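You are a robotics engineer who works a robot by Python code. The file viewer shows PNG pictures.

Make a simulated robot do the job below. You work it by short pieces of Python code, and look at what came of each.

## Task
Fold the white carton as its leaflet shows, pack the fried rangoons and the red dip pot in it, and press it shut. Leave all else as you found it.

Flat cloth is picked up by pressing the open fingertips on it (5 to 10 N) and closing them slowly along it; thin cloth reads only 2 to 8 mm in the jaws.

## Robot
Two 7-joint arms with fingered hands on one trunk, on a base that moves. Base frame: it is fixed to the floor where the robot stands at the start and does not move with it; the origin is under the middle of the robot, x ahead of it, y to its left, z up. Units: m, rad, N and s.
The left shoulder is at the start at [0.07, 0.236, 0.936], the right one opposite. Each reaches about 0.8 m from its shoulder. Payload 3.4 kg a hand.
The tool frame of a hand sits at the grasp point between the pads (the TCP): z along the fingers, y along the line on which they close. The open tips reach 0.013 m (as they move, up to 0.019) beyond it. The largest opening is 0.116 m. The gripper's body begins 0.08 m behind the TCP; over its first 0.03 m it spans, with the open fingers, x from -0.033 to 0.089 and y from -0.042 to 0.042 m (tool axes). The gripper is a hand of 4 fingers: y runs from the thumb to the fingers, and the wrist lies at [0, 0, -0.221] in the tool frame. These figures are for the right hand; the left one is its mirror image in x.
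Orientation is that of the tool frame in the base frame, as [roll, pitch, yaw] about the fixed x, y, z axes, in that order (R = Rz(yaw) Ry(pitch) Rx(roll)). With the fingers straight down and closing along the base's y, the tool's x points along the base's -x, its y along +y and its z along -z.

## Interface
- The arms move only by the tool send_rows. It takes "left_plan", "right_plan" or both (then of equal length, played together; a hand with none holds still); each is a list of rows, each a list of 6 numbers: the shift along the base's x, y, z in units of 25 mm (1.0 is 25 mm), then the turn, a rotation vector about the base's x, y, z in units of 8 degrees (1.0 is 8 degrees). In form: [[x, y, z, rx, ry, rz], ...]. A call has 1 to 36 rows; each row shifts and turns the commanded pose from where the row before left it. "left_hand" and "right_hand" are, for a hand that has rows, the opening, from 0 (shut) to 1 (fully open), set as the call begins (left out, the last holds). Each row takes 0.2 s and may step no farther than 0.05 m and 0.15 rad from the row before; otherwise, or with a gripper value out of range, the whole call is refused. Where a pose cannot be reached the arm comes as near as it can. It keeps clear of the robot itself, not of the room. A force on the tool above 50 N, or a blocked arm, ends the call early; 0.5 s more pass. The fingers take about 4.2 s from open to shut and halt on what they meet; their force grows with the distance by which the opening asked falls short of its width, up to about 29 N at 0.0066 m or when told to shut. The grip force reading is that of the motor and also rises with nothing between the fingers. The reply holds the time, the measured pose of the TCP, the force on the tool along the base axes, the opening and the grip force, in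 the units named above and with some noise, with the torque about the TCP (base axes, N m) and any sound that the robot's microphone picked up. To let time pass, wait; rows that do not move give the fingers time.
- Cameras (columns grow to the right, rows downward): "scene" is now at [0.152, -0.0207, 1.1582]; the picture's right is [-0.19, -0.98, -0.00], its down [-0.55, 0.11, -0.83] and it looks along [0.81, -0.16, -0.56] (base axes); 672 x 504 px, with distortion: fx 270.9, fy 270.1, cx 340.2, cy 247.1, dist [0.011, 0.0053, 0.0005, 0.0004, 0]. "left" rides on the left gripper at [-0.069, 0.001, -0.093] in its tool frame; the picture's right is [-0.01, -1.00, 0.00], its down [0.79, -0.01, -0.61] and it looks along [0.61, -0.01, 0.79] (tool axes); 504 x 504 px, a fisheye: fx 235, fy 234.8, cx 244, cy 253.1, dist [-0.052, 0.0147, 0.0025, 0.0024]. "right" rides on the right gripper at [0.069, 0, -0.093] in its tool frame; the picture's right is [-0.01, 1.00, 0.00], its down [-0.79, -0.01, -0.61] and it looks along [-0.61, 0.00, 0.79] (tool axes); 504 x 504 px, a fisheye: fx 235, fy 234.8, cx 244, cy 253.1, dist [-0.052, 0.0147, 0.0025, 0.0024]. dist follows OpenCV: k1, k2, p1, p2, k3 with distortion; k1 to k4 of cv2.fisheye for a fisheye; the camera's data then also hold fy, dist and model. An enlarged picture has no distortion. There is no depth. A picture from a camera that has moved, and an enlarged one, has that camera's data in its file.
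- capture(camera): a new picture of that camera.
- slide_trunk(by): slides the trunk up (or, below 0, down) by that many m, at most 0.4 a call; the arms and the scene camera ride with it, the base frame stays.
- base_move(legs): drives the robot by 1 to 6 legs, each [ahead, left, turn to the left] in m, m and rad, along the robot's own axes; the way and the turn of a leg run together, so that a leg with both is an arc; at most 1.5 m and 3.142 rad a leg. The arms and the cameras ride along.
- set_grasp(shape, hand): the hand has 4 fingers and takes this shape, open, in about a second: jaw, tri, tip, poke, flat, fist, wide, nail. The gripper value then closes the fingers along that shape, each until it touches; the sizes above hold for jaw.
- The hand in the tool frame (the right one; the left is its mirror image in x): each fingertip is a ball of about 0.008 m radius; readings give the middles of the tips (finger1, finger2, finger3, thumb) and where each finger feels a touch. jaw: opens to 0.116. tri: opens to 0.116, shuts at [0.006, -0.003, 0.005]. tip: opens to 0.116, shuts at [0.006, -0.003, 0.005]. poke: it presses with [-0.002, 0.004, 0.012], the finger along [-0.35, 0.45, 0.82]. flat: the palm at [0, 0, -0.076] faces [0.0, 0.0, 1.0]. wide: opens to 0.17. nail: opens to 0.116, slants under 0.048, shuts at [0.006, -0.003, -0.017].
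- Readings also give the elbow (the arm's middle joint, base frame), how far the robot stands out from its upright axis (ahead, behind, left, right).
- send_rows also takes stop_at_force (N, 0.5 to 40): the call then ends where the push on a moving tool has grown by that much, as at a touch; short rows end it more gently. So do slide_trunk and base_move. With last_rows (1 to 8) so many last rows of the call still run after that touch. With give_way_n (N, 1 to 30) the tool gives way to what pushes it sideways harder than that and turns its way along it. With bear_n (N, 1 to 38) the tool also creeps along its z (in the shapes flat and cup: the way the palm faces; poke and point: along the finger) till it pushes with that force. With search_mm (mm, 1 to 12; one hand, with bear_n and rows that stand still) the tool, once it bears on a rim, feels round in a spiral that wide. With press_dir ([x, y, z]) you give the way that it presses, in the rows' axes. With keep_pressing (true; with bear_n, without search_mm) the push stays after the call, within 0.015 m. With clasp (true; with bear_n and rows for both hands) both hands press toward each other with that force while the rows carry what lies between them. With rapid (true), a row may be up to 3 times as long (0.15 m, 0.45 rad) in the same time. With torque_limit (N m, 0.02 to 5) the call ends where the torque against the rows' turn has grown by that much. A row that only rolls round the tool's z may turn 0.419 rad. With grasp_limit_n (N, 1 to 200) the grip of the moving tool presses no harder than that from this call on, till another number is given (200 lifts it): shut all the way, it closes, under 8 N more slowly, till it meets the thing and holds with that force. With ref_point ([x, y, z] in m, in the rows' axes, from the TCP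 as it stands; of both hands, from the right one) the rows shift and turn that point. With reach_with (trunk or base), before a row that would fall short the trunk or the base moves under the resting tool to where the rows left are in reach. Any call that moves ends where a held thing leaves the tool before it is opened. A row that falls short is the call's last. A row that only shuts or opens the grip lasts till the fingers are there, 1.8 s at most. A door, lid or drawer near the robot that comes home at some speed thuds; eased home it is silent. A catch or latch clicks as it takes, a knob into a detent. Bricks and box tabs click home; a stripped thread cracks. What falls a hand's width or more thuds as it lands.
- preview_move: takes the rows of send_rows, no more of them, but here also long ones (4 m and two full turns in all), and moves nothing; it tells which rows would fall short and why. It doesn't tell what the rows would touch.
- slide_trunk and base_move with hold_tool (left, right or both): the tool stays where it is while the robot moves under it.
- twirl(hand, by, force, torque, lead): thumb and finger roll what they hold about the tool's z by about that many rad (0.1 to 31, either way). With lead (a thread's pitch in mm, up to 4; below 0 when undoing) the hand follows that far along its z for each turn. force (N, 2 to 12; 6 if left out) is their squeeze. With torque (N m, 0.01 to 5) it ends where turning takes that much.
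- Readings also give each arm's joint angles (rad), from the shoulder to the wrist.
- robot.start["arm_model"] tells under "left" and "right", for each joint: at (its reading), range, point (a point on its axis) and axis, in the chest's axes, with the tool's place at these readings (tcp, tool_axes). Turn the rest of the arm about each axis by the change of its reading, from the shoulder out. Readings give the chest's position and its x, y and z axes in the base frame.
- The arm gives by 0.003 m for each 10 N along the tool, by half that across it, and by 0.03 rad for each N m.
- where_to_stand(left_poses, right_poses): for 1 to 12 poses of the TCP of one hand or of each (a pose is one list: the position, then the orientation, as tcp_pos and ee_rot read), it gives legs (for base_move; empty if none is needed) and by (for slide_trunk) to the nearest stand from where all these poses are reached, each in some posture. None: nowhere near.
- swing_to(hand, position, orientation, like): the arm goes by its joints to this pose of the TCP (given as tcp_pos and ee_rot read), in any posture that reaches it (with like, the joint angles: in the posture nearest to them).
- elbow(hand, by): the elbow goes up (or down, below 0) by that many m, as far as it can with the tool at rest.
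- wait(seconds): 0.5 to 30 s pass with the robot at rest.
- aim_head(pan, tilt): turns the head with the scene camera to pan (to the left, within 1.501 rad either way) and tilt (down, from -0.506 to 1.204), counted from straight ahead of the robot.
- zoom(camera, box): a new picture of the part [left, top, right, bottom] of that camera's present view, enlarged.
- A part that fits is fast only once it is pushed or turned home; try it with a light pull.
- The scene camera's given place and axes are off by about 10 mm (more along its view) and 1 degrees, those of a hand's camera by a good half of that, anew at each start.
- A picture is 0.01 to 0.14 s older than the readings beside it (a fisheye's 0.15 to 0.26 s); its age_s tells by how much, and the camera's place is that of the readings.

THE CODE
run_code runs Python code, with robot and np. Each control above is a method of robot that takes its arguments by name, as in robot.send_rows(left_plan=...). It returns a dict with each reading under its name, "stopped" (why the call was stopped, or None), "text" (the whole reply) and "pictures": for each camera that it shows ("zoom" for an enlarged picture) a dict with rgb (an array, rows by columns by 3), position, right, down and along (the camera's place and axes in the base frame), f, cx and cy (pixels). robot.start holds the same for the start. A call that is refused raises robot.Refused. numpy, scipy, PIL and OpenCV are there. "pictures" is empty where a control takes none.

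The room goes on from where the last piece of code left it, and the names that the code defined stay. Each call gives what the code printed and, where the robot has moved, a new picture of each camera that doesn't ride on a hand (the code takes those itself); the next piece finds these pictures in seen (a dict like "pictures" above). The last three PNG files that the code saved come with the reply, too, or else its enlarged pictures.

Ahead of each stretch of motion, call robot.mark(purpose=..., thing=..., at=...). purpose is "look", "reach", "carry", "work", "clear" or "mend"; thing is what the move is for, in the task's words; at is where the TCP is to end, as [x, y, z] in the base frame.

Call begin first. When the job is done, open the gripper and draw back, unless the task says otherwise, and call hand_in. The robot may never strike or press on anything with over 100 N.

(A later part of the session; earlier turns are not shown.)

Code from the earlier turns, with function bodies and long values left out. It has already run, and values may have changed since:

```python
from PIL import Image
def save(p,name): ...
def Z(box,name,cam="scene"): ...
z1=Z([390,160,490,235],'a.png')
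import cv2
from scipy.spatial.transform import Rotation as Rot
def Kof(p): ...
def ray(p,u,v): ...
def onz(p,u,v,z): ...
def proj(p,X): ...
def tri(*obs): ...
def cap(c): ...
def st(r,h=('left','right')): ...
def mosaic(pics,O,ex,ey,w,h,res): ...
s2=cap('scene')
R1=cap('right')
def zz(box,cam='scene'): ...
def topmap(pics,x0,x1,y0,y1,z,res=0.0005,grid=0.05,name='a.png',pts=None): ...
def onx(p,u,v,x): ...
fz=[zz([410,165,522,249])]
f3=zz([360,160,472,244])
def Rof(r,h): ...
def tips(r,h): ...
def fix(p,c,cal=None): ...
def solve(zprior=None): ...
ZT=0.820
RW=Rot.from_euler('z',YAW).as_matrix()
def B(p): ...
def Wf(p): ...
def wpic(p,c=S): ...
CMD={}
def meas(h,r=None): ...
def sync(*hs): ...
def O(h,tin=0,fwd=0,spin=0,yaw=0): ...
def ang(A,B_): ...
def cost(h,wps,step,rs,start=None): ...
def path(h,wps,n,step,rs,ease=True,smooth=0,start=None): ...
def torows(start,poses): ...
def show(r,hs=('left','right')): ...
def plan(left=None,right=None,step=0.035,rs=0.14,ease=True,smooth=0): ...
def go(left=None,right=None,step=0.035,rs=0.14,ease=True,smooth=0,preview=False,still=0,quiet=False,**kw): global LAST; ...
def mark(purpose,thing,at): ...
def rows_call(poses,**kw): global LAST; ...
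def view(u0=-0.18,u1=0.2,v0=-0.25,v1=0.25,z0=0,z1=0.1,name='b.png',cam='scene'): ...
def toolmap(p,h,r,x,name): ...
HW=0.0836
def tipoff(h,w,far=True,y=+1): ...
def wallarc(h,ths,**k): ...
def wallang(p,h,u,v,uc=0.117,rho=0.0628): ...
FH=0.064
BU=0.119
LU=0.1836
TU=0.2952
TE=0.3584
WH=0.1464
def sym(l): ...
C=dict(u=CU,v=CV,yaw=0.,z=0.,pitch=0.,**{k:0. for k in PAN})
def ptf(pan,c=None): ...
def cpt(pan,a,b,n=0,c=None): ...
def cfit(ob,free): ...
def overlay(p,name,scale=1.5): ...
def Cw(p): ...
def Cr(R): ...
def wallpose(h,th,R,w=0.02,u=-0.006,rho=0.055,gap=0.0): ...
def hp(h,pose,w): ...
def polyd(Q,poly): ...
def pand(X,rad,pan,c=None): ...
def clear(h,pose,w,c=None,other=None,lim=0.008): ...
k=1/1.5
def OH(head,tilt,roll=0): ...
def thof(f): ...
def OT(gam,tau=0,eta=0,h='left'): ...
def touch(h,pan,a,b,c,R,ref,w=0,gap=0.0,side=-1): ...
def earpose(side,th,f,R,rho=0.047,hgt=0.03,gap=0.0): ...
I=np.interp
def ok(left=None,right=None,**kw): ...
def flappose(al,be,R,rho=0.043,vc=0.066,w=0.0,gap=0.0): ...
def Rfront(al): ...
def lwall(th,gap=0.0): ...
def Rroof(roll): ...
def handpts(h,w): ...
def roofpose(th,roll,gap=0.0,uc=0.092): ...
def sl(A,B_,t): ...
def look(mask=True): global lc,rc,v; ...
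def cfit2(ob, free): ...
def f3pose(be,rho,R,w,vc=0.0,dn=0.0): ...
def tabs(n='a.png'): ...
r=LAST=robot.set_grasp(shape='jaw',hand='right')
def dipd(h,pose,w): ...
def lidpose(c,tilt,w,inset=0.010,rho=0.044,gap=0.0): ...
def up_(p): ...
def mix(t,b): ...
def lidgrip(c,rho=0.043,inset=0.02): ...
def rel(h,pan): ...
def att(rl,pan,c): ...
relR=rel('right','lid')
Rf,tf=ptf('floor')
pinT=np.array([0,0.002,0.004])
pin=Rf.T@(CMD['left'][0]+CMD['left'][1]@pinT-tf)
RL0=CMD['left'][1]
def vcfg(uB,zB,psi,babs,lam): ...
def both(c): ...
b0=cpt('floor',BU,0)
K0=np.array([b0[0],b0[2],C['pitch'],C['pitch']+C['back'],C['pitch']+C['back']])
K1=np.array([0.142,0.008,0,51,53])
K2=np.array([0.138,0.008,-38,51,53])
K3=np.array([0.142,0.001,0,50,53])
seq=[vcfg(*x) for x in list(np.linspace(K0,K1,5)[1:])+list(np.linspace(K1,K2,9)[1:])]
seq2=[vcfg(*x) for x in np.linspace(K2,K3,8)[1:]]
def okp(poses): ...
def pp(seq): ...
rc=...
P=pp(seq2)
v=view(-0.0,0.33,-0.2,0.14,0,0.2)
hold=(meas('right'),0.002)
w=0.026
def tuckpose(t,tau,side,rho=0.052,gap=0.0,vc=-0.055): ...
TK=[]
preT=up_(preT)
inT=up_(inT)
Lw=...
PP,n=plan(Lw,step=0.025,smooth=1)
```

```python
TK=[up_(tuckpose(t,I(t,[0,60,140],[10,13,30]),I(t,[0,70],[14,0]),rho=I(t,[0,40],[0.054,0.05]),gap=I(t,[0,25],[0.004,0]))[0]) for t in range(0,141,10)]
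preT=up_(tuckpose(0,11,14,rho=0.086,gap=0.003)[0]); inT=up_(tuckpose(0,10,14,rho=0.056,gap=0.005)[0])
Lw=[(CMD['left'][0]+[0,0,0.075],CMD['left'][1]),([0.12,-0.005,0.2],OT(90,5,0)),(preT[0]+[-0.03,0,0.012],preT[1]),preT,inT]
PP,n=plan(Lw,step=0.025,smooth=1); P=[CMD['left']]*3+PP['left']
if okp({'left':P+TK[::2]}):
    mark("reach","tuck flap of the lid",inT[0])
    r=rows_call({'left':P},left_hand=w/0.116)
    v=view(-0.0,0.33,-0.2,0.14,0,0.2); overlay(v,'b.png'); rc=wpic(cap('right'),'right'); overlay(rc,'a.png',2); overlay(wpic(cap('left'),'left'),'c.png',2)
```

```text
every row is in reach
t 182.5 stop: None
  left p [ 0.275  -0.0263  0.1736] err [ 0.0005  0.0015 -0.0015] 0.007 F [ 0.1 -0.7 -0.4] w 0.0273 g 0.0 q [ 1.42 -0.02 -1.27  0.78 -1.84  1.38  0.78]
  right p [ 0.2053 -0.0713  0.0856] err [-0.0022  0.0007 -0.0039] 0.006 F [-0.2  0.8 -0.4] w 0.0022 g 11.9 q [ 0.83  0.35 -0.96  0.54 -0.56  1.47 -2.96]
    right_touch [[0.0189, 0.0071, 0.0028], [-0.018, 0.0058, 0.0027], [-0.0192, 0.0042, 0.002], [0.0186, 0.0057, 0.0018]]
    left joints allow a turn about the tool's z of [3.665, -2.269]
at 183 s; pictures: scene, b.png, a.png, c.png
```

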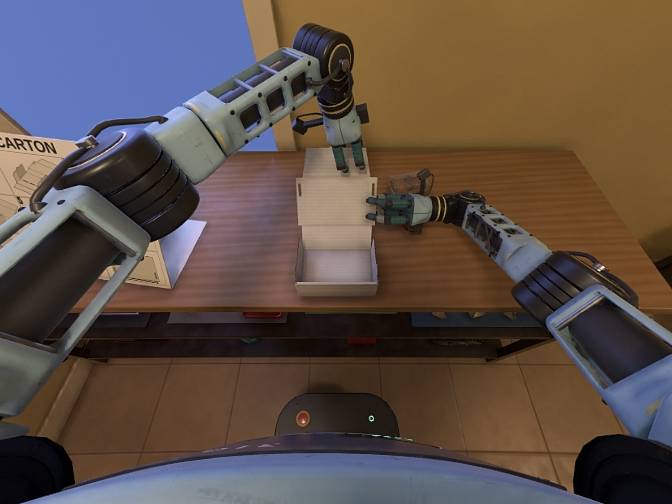

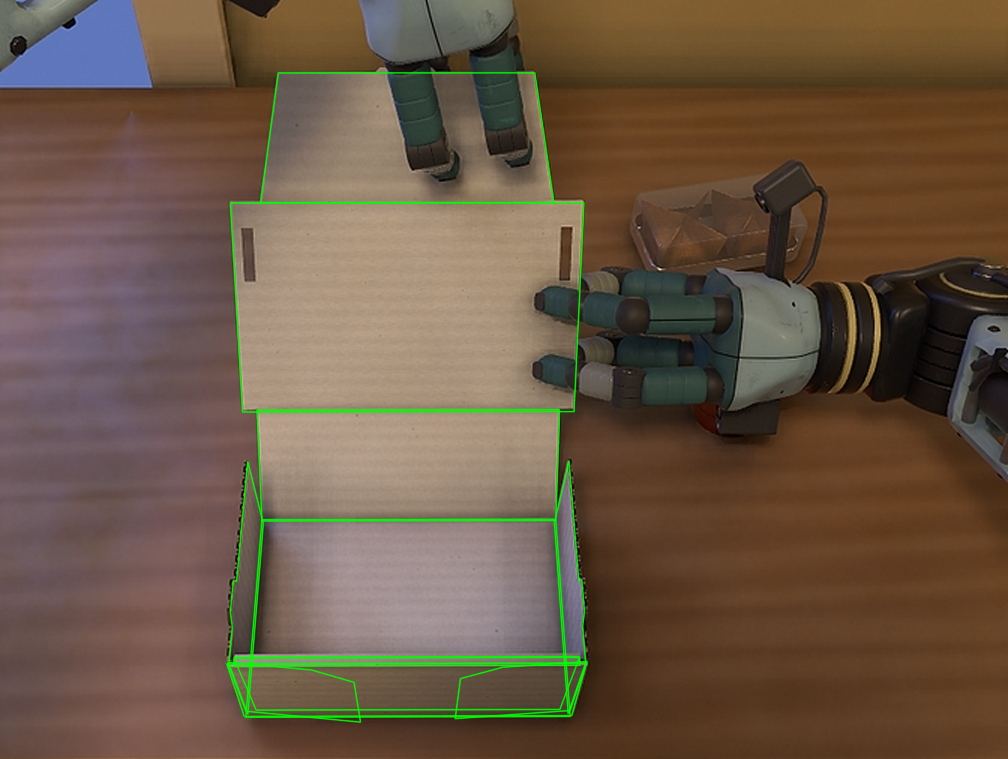

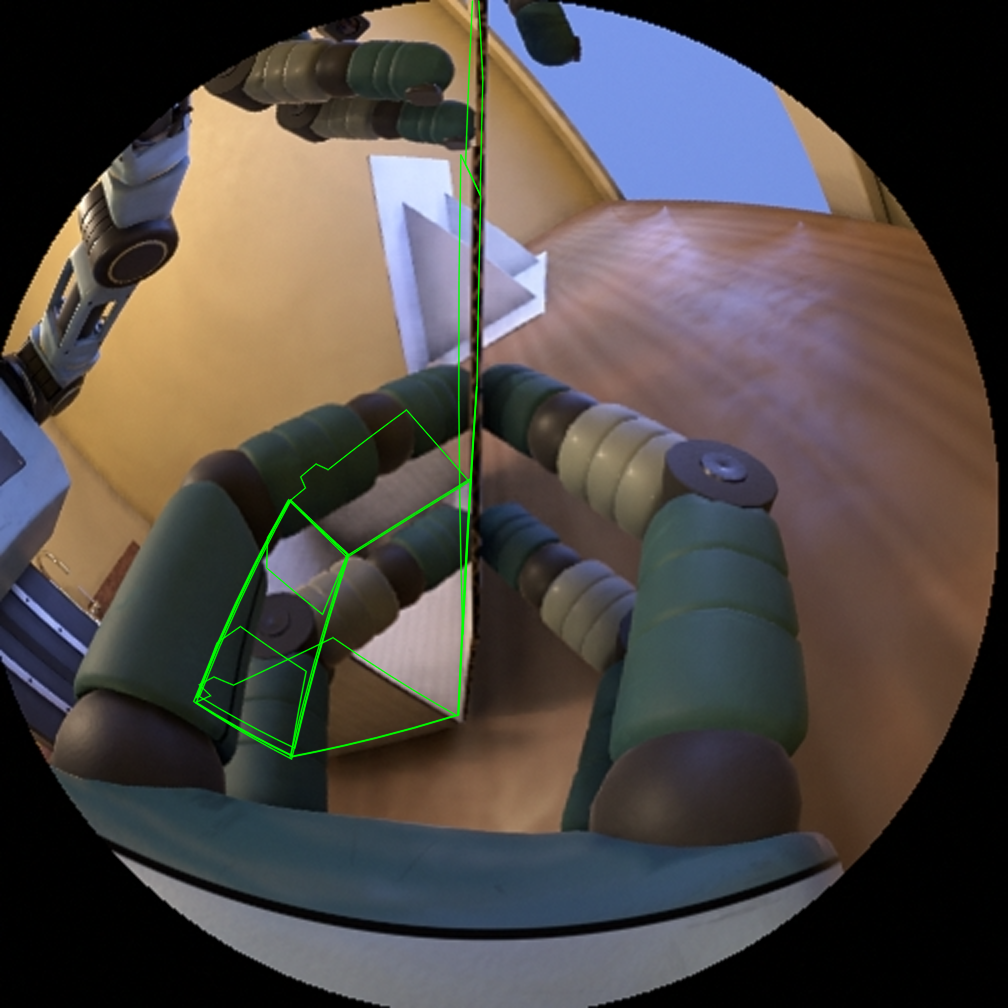

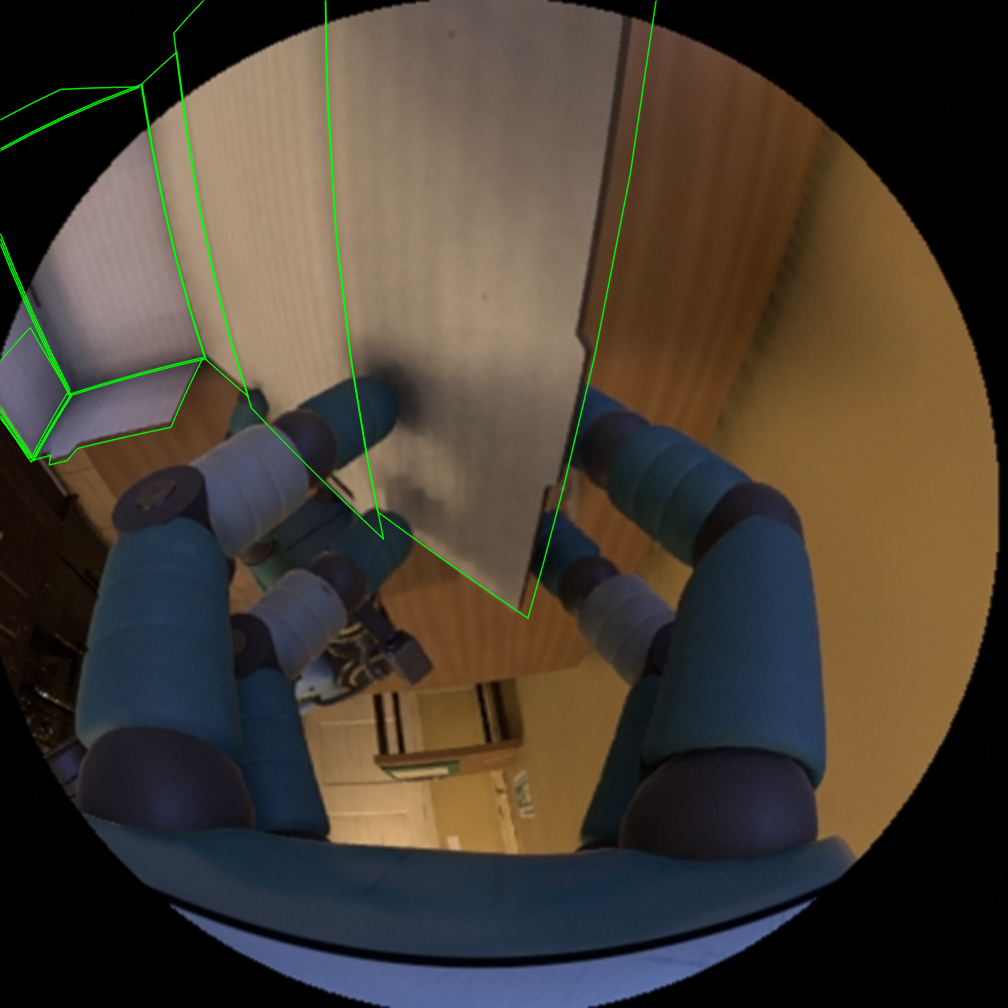

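```python
mark("work","tuck flap of the lid",TK[13][0])
r=go(TK[:14],step=0.008); C['tuck']=130
v=view(-0.0,0.33,-0.2,0.14,0,0.2); overlay(v,'b.png'); rc=wpic(cap('right'),'right'); overlay(rc,'a.png',2); lc=wpic(cap('left'),'left'); overlay(lc,'c.png',2)
```

```text
t 186.8 stop: None
  left p [ 0.1799 -0.0261  0.1423] err [ 0.0001  0.0015 -0.001 ] 0.005 F [ 0.5 -0.4  1.2] w 0.0269 g 0.0 q [ 1.39  0.18 -1.55  1.59 -2.23  1.49  1.43]
  right p [ 0.205  -0.0713  0.0856] err [-0.0024  0.0007 -0.0039] 0.005 F [0.1 0.1 0. ] w 0.0018 g 12.0 q [ 0.84  0.35 -0.96  0.53 -0.56  1.47 -2.97]
    left_touch [None, None, [0.0196, -0.0203, 0.0128], None]
    right_touch [[0.019, 0.0069, 0.003], [-0.0192, 0.0074, 0.0024], [-0.0196, 0.0051, 0.0023], [0.0195, 0.0044, 0.0033]]
    left joints allow a turn about the tool's z of [4.538, -1.92]
at 187 s; pictures: scene, b.png, a.png, c.png
```

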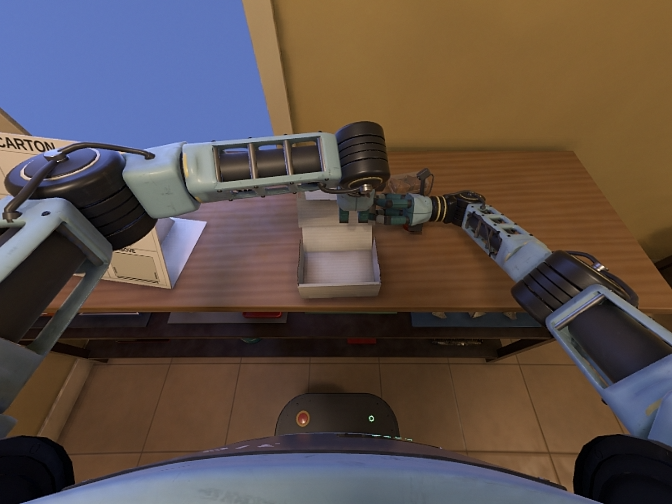

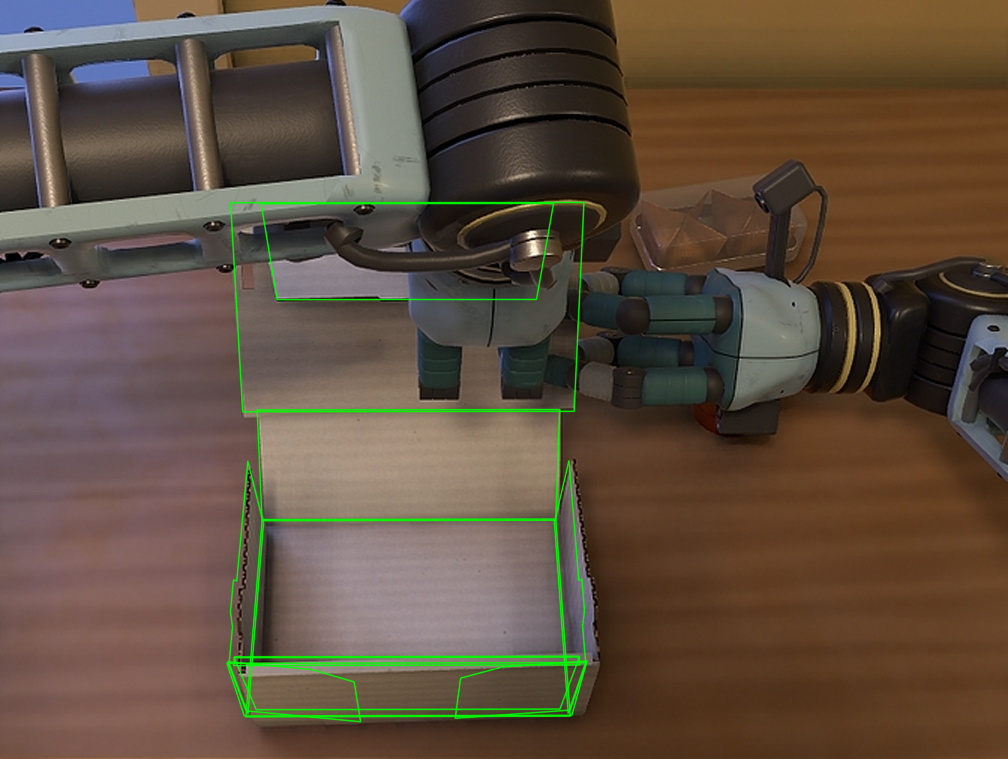

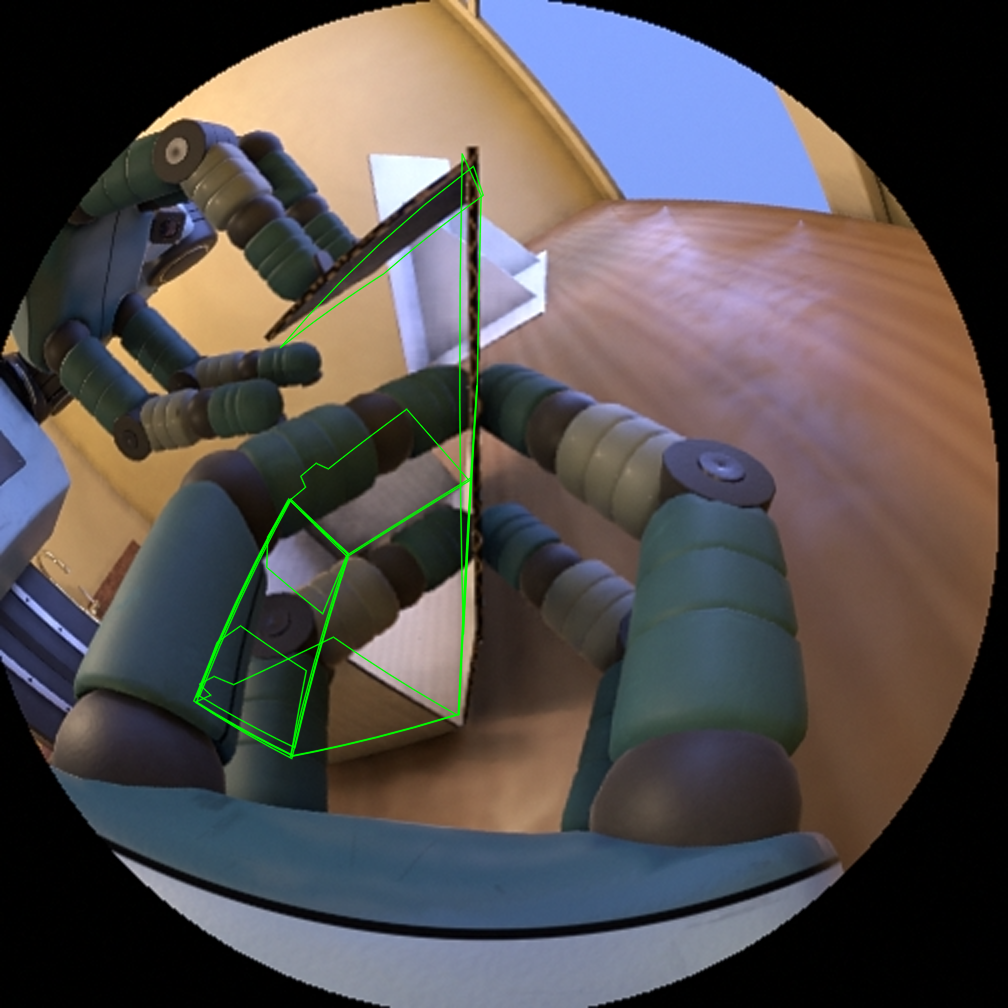

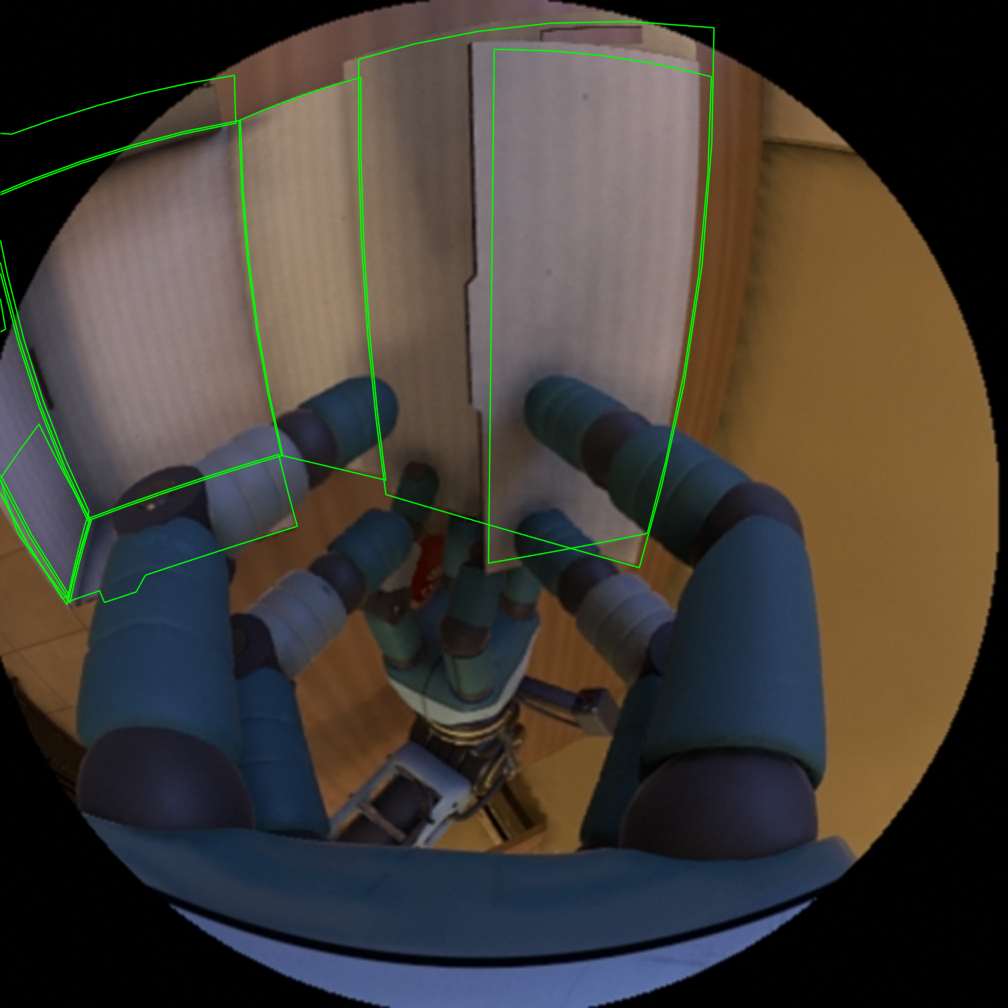

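```python
T2=[up_(tuckpose(t,30,0,rho=0.05)[0]) for t in (136,142)]
mark("work","tuck flap of the lid",T2[-1][0])
r=go(T2,step=0.004,still=1)
rc=wpic(cap('right'),'right'); C['tuck']=138; overlay(rc,'a.png',2)
park=(np.array([0.0,0.15,0.12]),O('left',tin=35))
Lw=TK[12:5:-2]+[(TK[5][0]+[0.002,0,0.01],TK[5][1]),(TK[5][0]+[0.002,0.01,0.04],TK[5][1]),([0.13,0.11,0.22],sl(TK[5][1],park[1],0.5)),park]
C['tuck']=70; PP,n=plan(Lw,step=0.02,smooth=1); print([clear('left',a,w,other=hold) for a in PP['left']])
if ok(Lw,step=0.02,smooth=1):
    mark("clear","tuck flap of the lid",park[0])
    r=go(Lw,step=0.02,smooth=1)
    v=view(-0.0,0.33,-0.2,0.14,0,0.2); overlay(v,'b.png'); rc=wpic(cap('right'),'right'); overlay(rc,'c.png',2)
```

```text
t 187.9 stop: None
  left p [ 0.1795 -0.0273  0.1316] err [-0.0003  0.0004 -0.0003] 0.005 F [0.5 0.  0.3] w 0.0269 g 0.0 q [ 1.37  0.18 -1.58  1.6  -2.29  1.47  1.47]
  right p [ 0.205  -0.0714  0.0856] err [-0.0025  0.0006 -0.0039] 0.005 F [ 0.6  0.  -0.4] w 0.0018 g 11.7 q [ 0.84  0.35 -0.96  0.53 -0.56  1.47 -2.96]
    left_touch [None, None, [0.0178, -0.0228, 0.0146], None]
    right_touch [[0.0189, 0.006, 0.0037], [-0.0188, 0.0065, 0.0024], [-0.019, 0.0049, 0.0018], [0.0189, 0.0056, 0.0029]]
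    left joints allow a turn about the tool's z of [4.712, -1.92]
[{'tuck': (4.1, 36)}, {'tuck': (-3.1, 76)}, {'tuck': (-8.9, 25)}, {'tuck': (2.5, 22)}, {'tuck': (2.4, 44)}, {'tuck': (6.6, 0)}, {}, {}, {}, {}, {}, {}, {}, {}, {}, {}, {}, {}, {}, {}, {}, {}, {}, {}]
24 every row is in reach
t 193.7 stop: None
  left p [0.0012 0.1518 0.1203] err [0.0012 0.0018 0.0003] 0.004 F [-0.5 -0.6 -0.7] w 0.0268 g 0.0 q [ 0.91  1.33 -1.22  2.29 -1.46  0.97 -0.77]
  right p [ 0.2057 -0.0709  0.0874] err [-0.0017  0.0011 -0.0021] 0.005 F [-0.5 -0.  -0.2] w 0.0018 g 12.5 q [ 0.84  0.35 -0.96  0.53 -0.56  1.47 -2.97]
    right_touch [[0.0199, 0.007, 0.0029], [-0.0181, 0.0066, 0.002], [-0.0189, 0.0035, 0.0022], [0.0189, 0.0049, 0.0032]]
    left joints allow a turn about the tool's z of [2.094, -3.665]
at 194 s; pictures: scene, a.png, b.png, c.png
```

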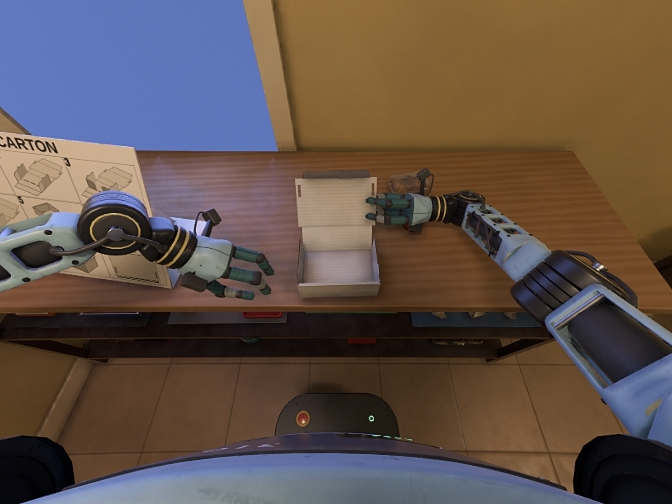

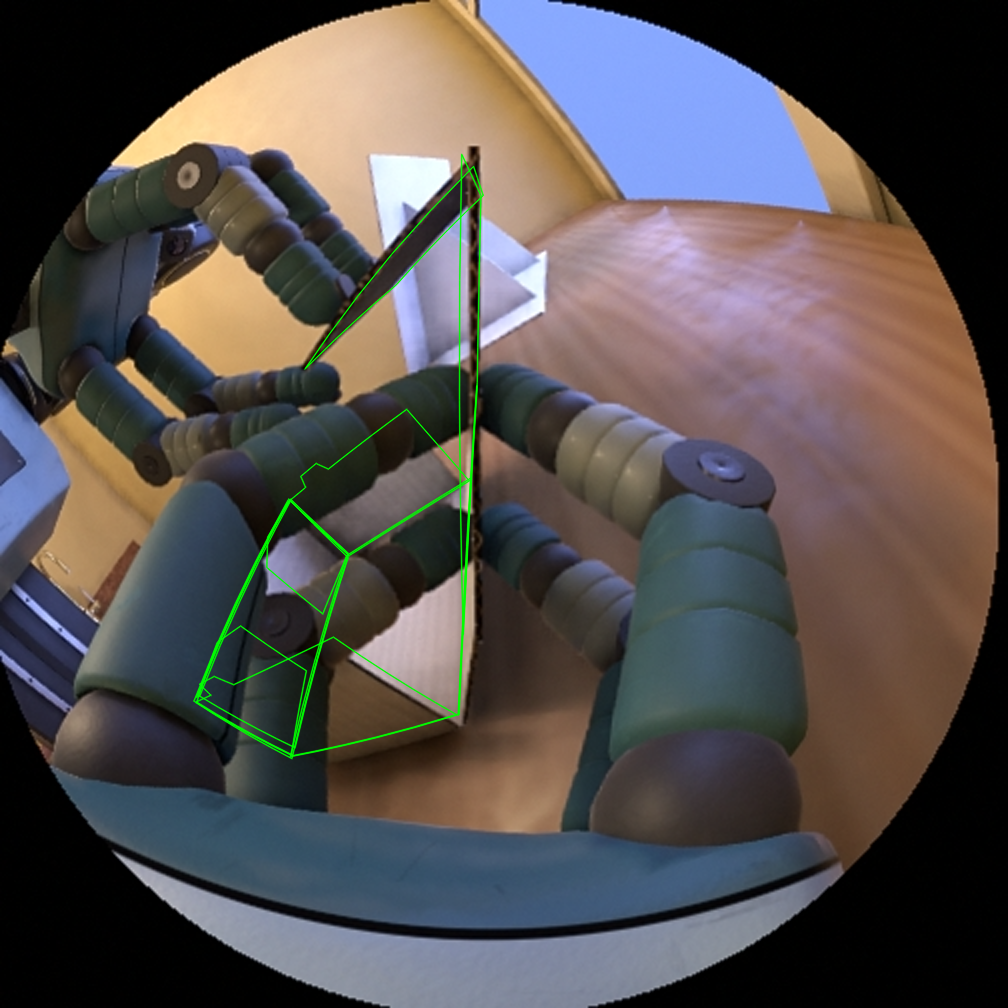

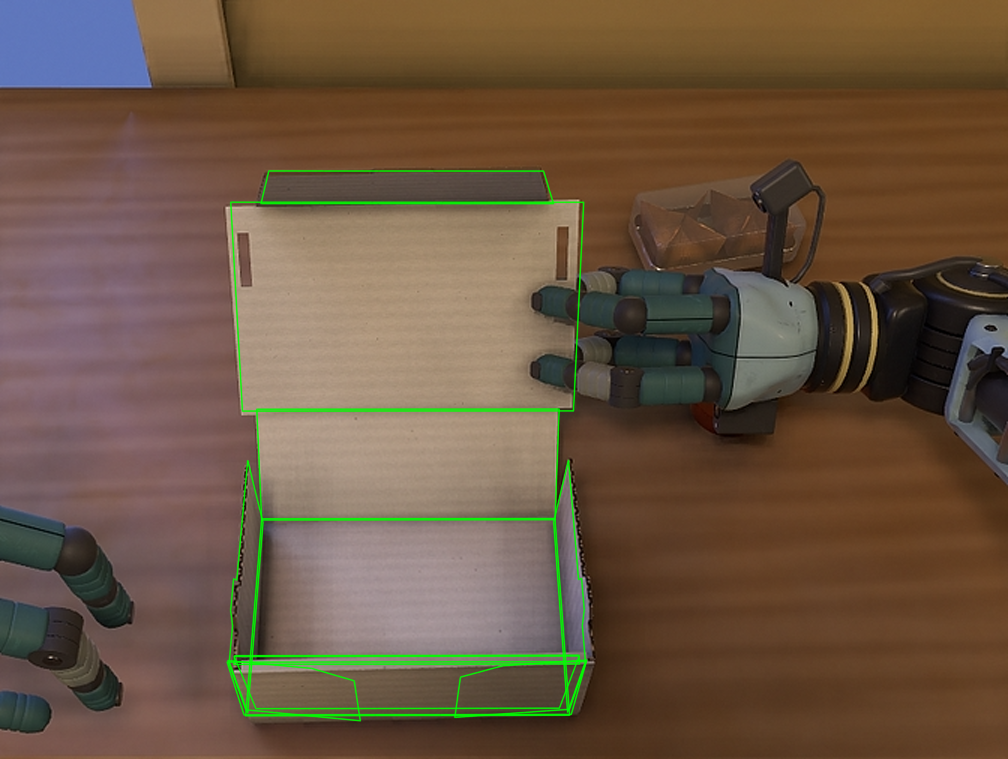

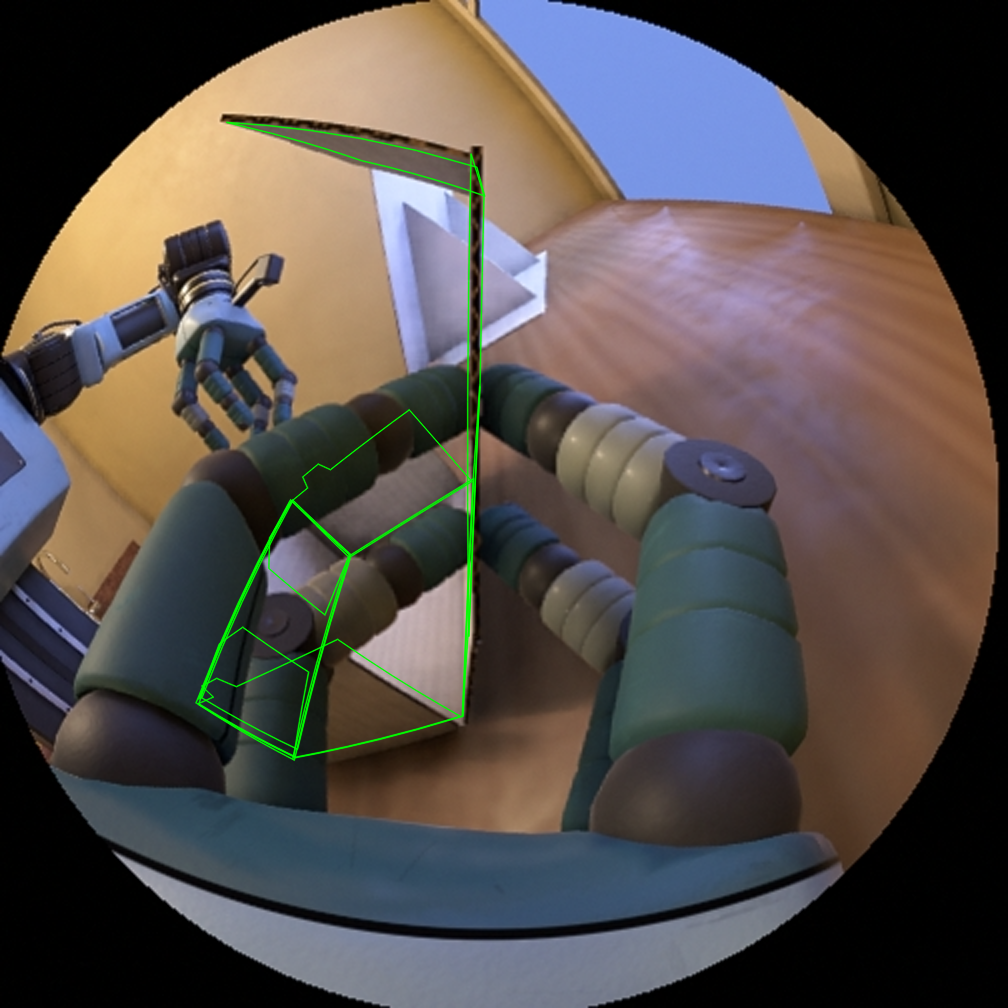

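```python
F3,FZ,Z1=wpic(f3),wpic(fz[0]),wpic(z1)
top=[tri((F3,*a),(FZ,*b),(Z1,*c)) for a,b,c in [((180,92),(90,120),(134,160)),((385,62),(233,78),(300,121)),((413,137),(286,125),(380,157)),((203,170),(140,170),(208,200))]]
print(top)
print([onz(F3,*a,0.001) for a in [(201,216),(398,183),(168,140)]],[onz(Z1,*a,0.001) for a in [(198,271),(366,228),(123,231)]])
print('dip rim',[onz(F3,*a,0.0182) for a in [(252,360),(373,372),(303,318),(320,412)]],'base front',onz(F3,305,430,0))
Ma=topmap([F3],0.17,0.42,-0.3,-0.1,0.0,res=0.0004,name='t.png'); Mb=topmap([F3],0.17,0.42,-0.3,-0.1,0.029,res=0.0004,name='t.png'); Image.fromarray(np.clip(np.hstack([Ma,Mb])*1.6,0,255).astype(np.uint8)).save('a.png')
cfit2([(v,'lid',TU,.0916,226*k,208*k),(v,'lid',TU,-.0916,578*k,200*k),(v,'wR',0.117,-WH,571*k,459*k),(v,'wL',0.117,WH,245*k,467*k),(v,'front',-FH,-.0846,594*k,660*k),(v,'front',-FH,.0846,233*k,671*k),(v,'front',0,.0846,250*k,723*k),(v,'front',0,-.0846,578*k,713*k),(rc,'lid',TU,-.0916,476/2,147/2),(rc,'tuck',TE,-.064,222/2,117/2)],['u','v','yaw','wL','wR','back','tuck'])
```

```text
[(array([ 0.3689, -0.1404,  0.0346]), [0.0006, 0.0006, 0.0001]), (array([ 0.3937, -0.2402,  0.0316]), [0.0011, 0.001, 0.0012]), (array([ 0.3407, -0.2443,  0.035 ]), [0.0005, 0.0007, 0.0002]), (array([ 0.3174, -0.1458,  0.037 ]), [0.0006, 0.001, 0.0007])]
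[array([ 0.323 , -0.1509,  0.001 ]), array([ 0.3441, -0.2473,  0.001 ]), array([ 0.3726, -0.1401,  0.001 ])] [array([ 0.3233, -0.1514,  0.001 ]), array([ 0.3418, -0.2469,  0.001 ]), array([ 0.37 , -0.141,  0.001])]
dip rim [array([ 0.2243, -0.1595,  0.0182]), array([ 0.2178, -0.2104,  0.0182]), array([ 0.2474, -0.1846,  0.0182]), array([ 0.1967, -0.1847,  0.0182])] base front [ 0.2004 -0.1829  0.    ]
{'u': 0.0217, 'v': 0.004, 'yaw': 1.6642, 'wL': 88.2106, 'wR': 88.4802, 'back': 50.4064, 'tuck': 69.477} res [-0.6 -0.7  0.5 -0.1 -0.  -0.8 -0.  -0.9  0.2  0.2  1.1 -0.6  0.6 -0.5  0.4  0.  -1.1  1.8  2.   0.7]
at 194 s; pictures: t.png, a.png
```

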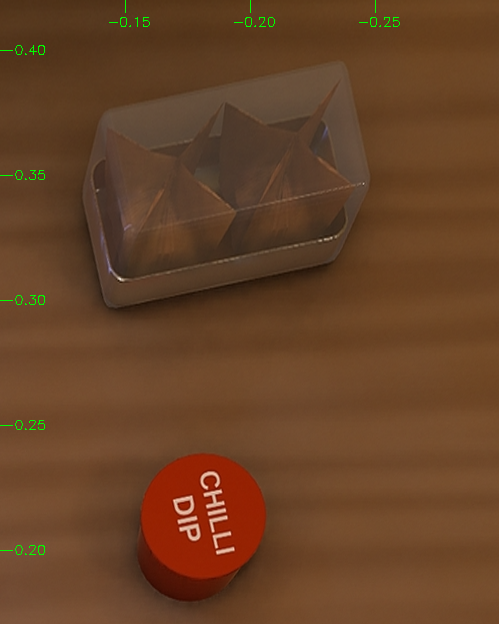

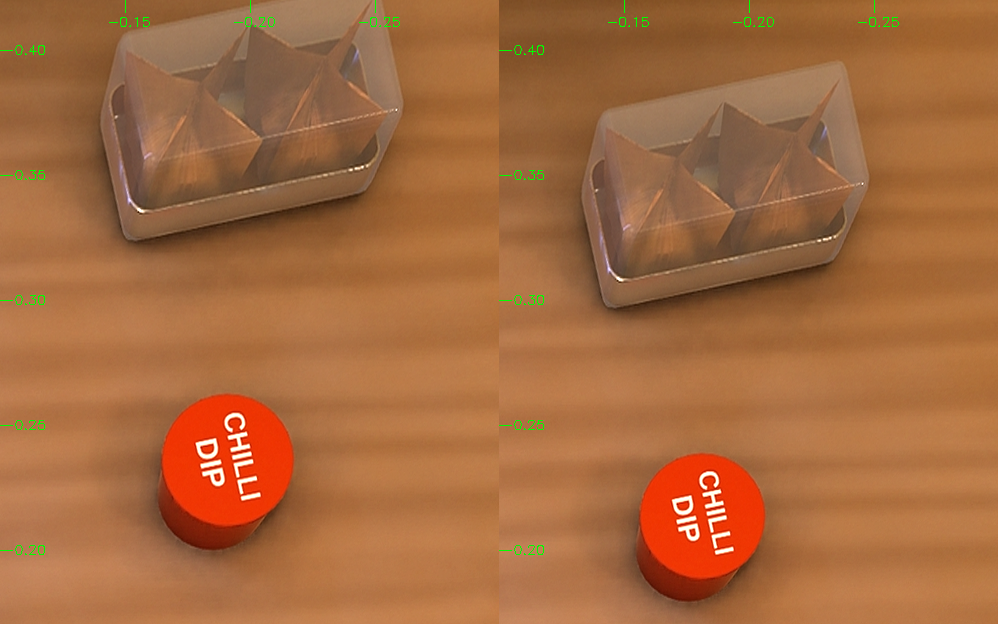

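```python
sc_=wpic(cap('scene'))
print('base front',[onz(sc_,336,393,z-ZT) for z in (0.1,0.15,0.2)],'low shelf front',[onz(sc_,336,358,z-ZT) for z in (0.08,0.15,0.2)])
print(tri((wpic(s2),335,452),(wpic(R1,'right'),305,93))[0]-Wf([0,0,0]))
PK=np.array([0.3565,-0.194]); Rp=O('right',spin=-90,fwd=6,yaw=12.5)
def asp(p,R): return [float(x) for x in list(B(p))+list(Rot.from_matrix(RW@R).as_euler('xyz'))]
print(robot.where_to_stand(right_poses=[asp([*PK,0.024],Rp),asp([*PK,0.08],Rp)])['text'])
print(Wf(LAST['left_elbow']))
save(zz([230,300,440,440]),'a.png')
```

```text
base front [array([-0.1194,  0.0168, -0.72  ]), array([-0.1227,  0.0162, -0.67  ]), array([-0.1261,  0.0157, -0.62  ])] low shelf front [array([ 0.0215,  0.0178, -0.74  ]), array([ 0.0094,  0.0171, -0.67  ]), array([ 0.0007,  0.0165, -0.62  ])]
[ 0.2287 -0.0343  0.1914]
legs: [[0.075, 0.0, 0.0], [0.0, 0.0, 0.524]]
by: 0.0
[-0.1978  0.5081  0.347 ]
at 194 s; pictures: scene, a.png
```

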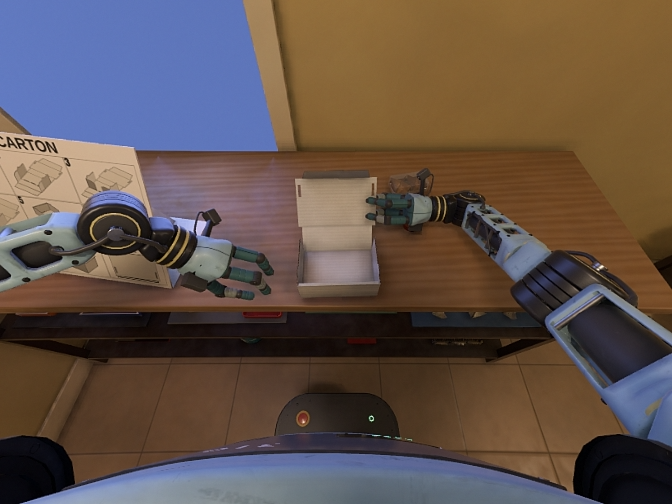

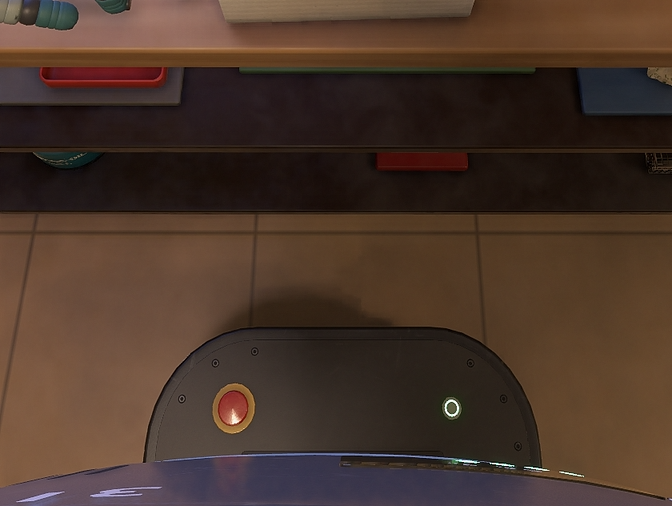

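```python
pr,Rr=CMD['right']
ab=(np.array([PK[0]-0.075,PK[1],0.085]),Rp)
Rw=[(pr+[0.003,-0.045,0.004],Rr),([0.235,-0.17,0.105],sl(Rr,Rp,0.35)),ab]
PP,n=plan(right=Rw,step=0.02,smooth=1); P=[CMD['right']]*3+PP['right']
print([(clear('right',a,min(0.075,0.005*(i+1))),dipd('right',a,0.075)) for i,a in enumerate(P)][3:])
if okp({'right':P}):
    mark("reach","fried rangoons",[*PK,0.024])
    r=rows_call({'right':P},right_hand=0.078/0.116)
    r=LAST=robot.base_move(legs=[[0.07,0,0]]); sync('left','right'); show(r); print(r['robot x, y, heading'])
    v=view(-0.0,0.42,-0.28,0.14,0,0.1); overlay(v,'b.png'); rc=wpic(cap('right'),'right')
    def boxpts(c,yaw,z0=0):
        R=Rot.from_euler('z',yaw,degrees=True).as_matrix(); return np.array([[c[0],c[1],z0]+R@[a*0.0265,b*0.051,z] for z in (0,0.035) for a,b in ((1,1),(1,-1),(-1,-1),(-1,1))])
    def dots(p,X,name,s=2):
        im=cv2.resize(np.asarray(p['rgb']).astype(np.uint8),None,fx=s,fy=s,interpolation=cv2.INTER_CUBIC)
        for u_,v_ in proj(p,X): cv2.circle(im,(int(u_*s+s/2),int(v_*s+s/2)),3,(0,255,0),1)
        Image.fromarray(im).save(name)
    dots(rc,boxpts(PK,12.5),'a.png')
```

```text
[({'lid': (3.5, 0)}, 22.8), ({}, 21.2), ({}, 18.6), ({}, 18.0), ({}, 20.0), ({}, 23.0), ({}, 25.6), ({}, 27.4), ({}, 28.9), ({}, 29.2), ({}, 29.2), ({}, 29.8), ({}, 30.8), ({}, 32.3), ({}, 34.1), ({}, 36.2), ({}, 38.6), ({}, 41.0), ({}, 43.6), ({}, 46.3), ({}, 47.3)]
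every row is in reach
t 200.9 stop: None
  left p [0.0005 0.1515 0.1185] err [ 0.0005  0.0015 -0.0015] 0.004 F [-0.  -0.1  0.6] w 0.0268 g 0.1 q [ 0.9   1.33 -1.22  2.29 -1.47  0.96 -0.77]
  right p [ 0.2792 -0.1935  0.0826] err [-0.0023  0.0005 -0.0024] 0.005 F [-0.4  0.1  0.1] w 0.0767 g 0.1 q [ 1.64  0.4  -2.1   0.96 -1.25  1.1   0.27]
    right joints allow a turn about the tool's z of [2.793, -3.142]
t 202.7 stop: None
  left p [0.0682 0.1498 0.1199] err [0. 0. 0.] 0.000 F [-0.1 -0.6 -0.1] w 0.0268 g 0.1 q [ 0.9   1.33 -1.23  2.3  -1.48  0.96 -0.77]
  right p [ 0.3495 -0.1944  0.0835] err [0. 0. 0.] 0.000 F [-0.3 -0.3  0.3] w 0.0767 g 0.0 q [ 1.64  0.4  -2.1   0.96 -1.25  1.1   0.27]
[0.2082, -0.2918, 0.104]
at 203 s; pictures: scene, b.png, a.png
```

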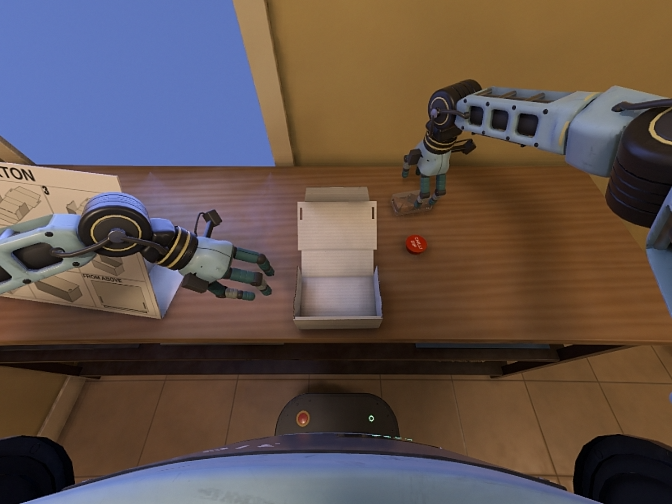

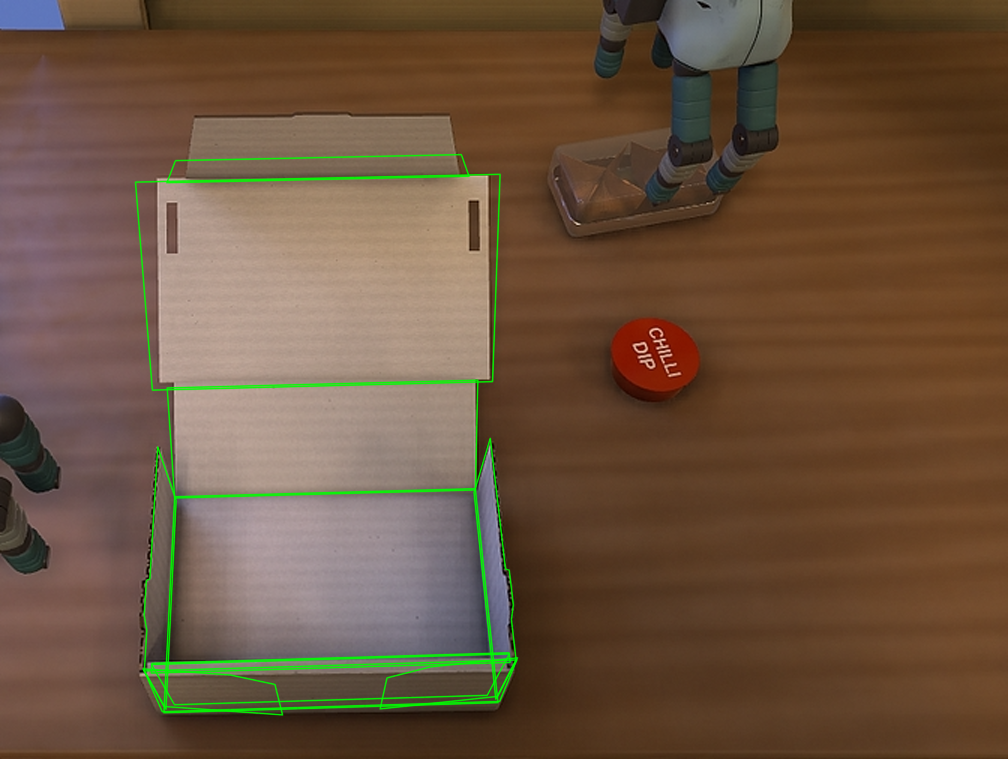

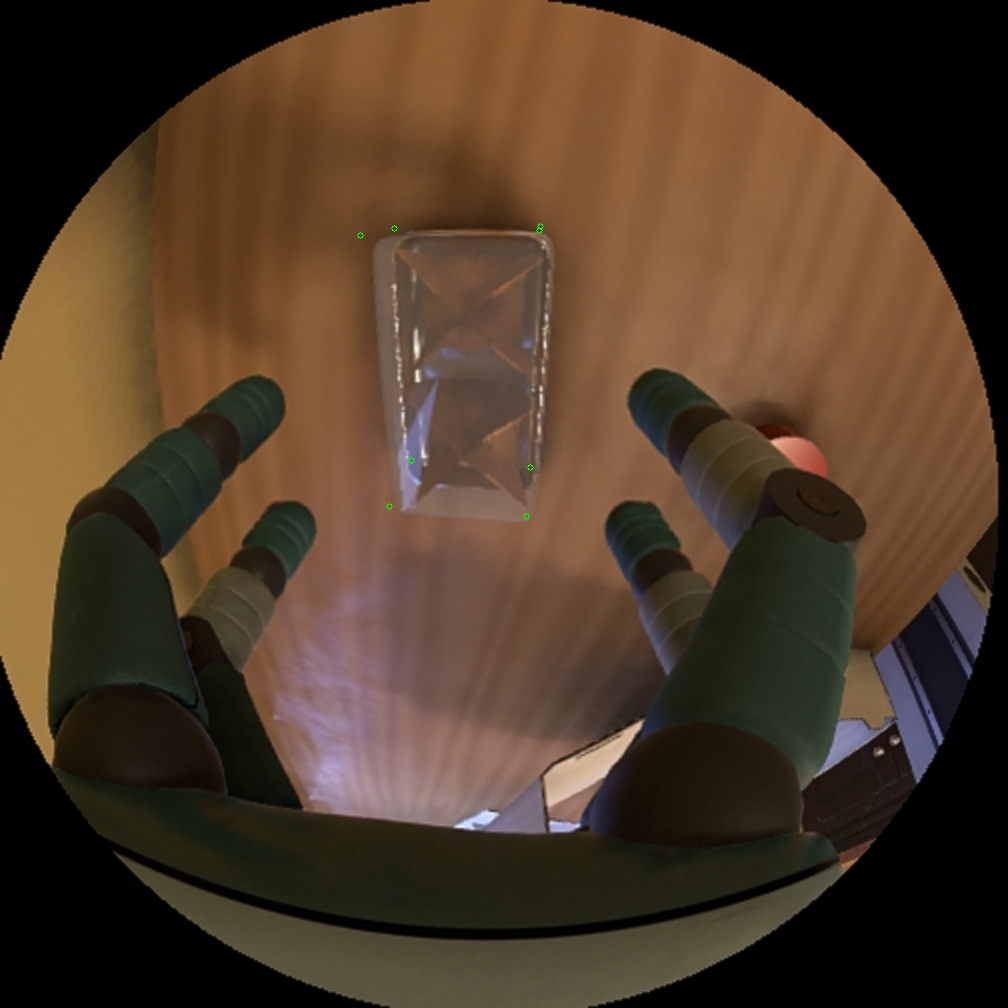

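```python
cfit2([(v,'lid',TU,.0916,157*k,179*k),(v,'lid',TU,-.0916,488*k,176*k),(v,'wR',0.117,-WH,490*k,442*k),(v,'wL',0.117,WH,157*k,447*k),(v,'front',-FH,-.0846,515*k,669*k),(v,'front',-FH,.0846,140*k,674*k),(v,'front',0,.0846,161*k,714*k),(v,'front',0,-.0846,498*k,709*k),(v,'tuck',TE,-.064,450*k,116*k),(v,'tuck',TE,.064,194*k,117*k),(v,'lid',LU-.001,.0916,160*k,382*k)],['u','v','yaw','wL','wR','back','lid','tuck'])
PK=np.array([0.3545,-0.194]); Rp=O('right',spin=-90,fwd=5,yaw=12.5)
Rw=[([PK[0],PK[1],0.055],Rp),([PK[0],PK[1],0.023],Rp)]
if ok(right=Rw,step=0.012):
    mark("reach","fried rangoons",[*PK,0.023])
    r=go(right=Rw,step=0.012,right_hand=0.07/0.116)
    r=rows_call({'right':[CMD['right']]*5},right_hand=0.0,grasp_limit_n=8)
    print(Wf(tips(r,'right'))); rc=wpic(cap('right'),'right'); dots(rc,boxpts(PK,12.5),'a.png')
```

```text
{'u': 0.0198, 'v': 0.0049, 'yaw': 0.751, 'wL': 88.1226, 'wR': 90.0901, 'back': 32.1565, 'lid': 1.6675, 'tuck': 69.3559} res [-0.1  0.2  0.2  0.1  0.   0.8  0.   0.1  0.  -0.6  0.8 -0.5 -1.1 -0.2 -0.1 -0.1  0.  -0.4  0.1  0.4  0.   0.7]
7 every row is in reach
t 204.5 stop: None
  left p [0.0697 0.1506 0.118 ] err [ 0.0015  0.0009 -0.0019] 0.000 F [ 0.6  0.4 -0.1] w 0.0268 g 0.1 q [ 0.9   1.33 -1.23  2.3  -1.48  0.96 -0.77]
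  right p [ 0.3529 -0.1918  0.0223] err [-0.0016  0.0022 -0.0007] 0.005 F [0.1 0.1 0.1] w 0.069 g 0.0 q [ 1.47  0.28 -2.07  0.72 -1.23  1.06  0.17]
    right joints allow a turn about the tool's z of [2.967, -3.142]
t 206.6 stop: None
  left p [0.0697 0.1506 0.118 ] err [ 0.0015  0.0009 -0.0019] 0.000 F [-0.  -0.2 -0.3] w 0.0268 g 0.0 q [ 0.9   1.33 -1.23  2.3  -1.48  0.96 -0.77]
  right p [ 0.3529 -0.1917  0.0223] err [-0.0016  0.0023 -0.0007] 0.004 F [ 0.2  0.2 -0.2] w 0.0483 g 8.1 q [ 1.47  0.28 -2.08  0.72 -1.23  1.06  0.17]
    left_mean force [-0.16, 0.09, 0.13]
    right_mean force [-0.08, -0.02, 0.11]
    right_touch [[0.0194, 0.0267, 0.0058], [-0.0189, 0.0267, 0.0052], [-0.0193, -0.0254, 0.0049], [0.0192, -0.026, 0.0035]]
    right joints allow a turn about the tool's z of [2.967, -3.142]
[[ 0.3254 -0.217   0.0152]
 [ 0.3185 -0.1799  0.0148]
 [ 0.38   -0.165   0.0195]
 [ 0.3885 -0.2027  0.021 ]]
at 207 s; pictures: scene, a.png
```

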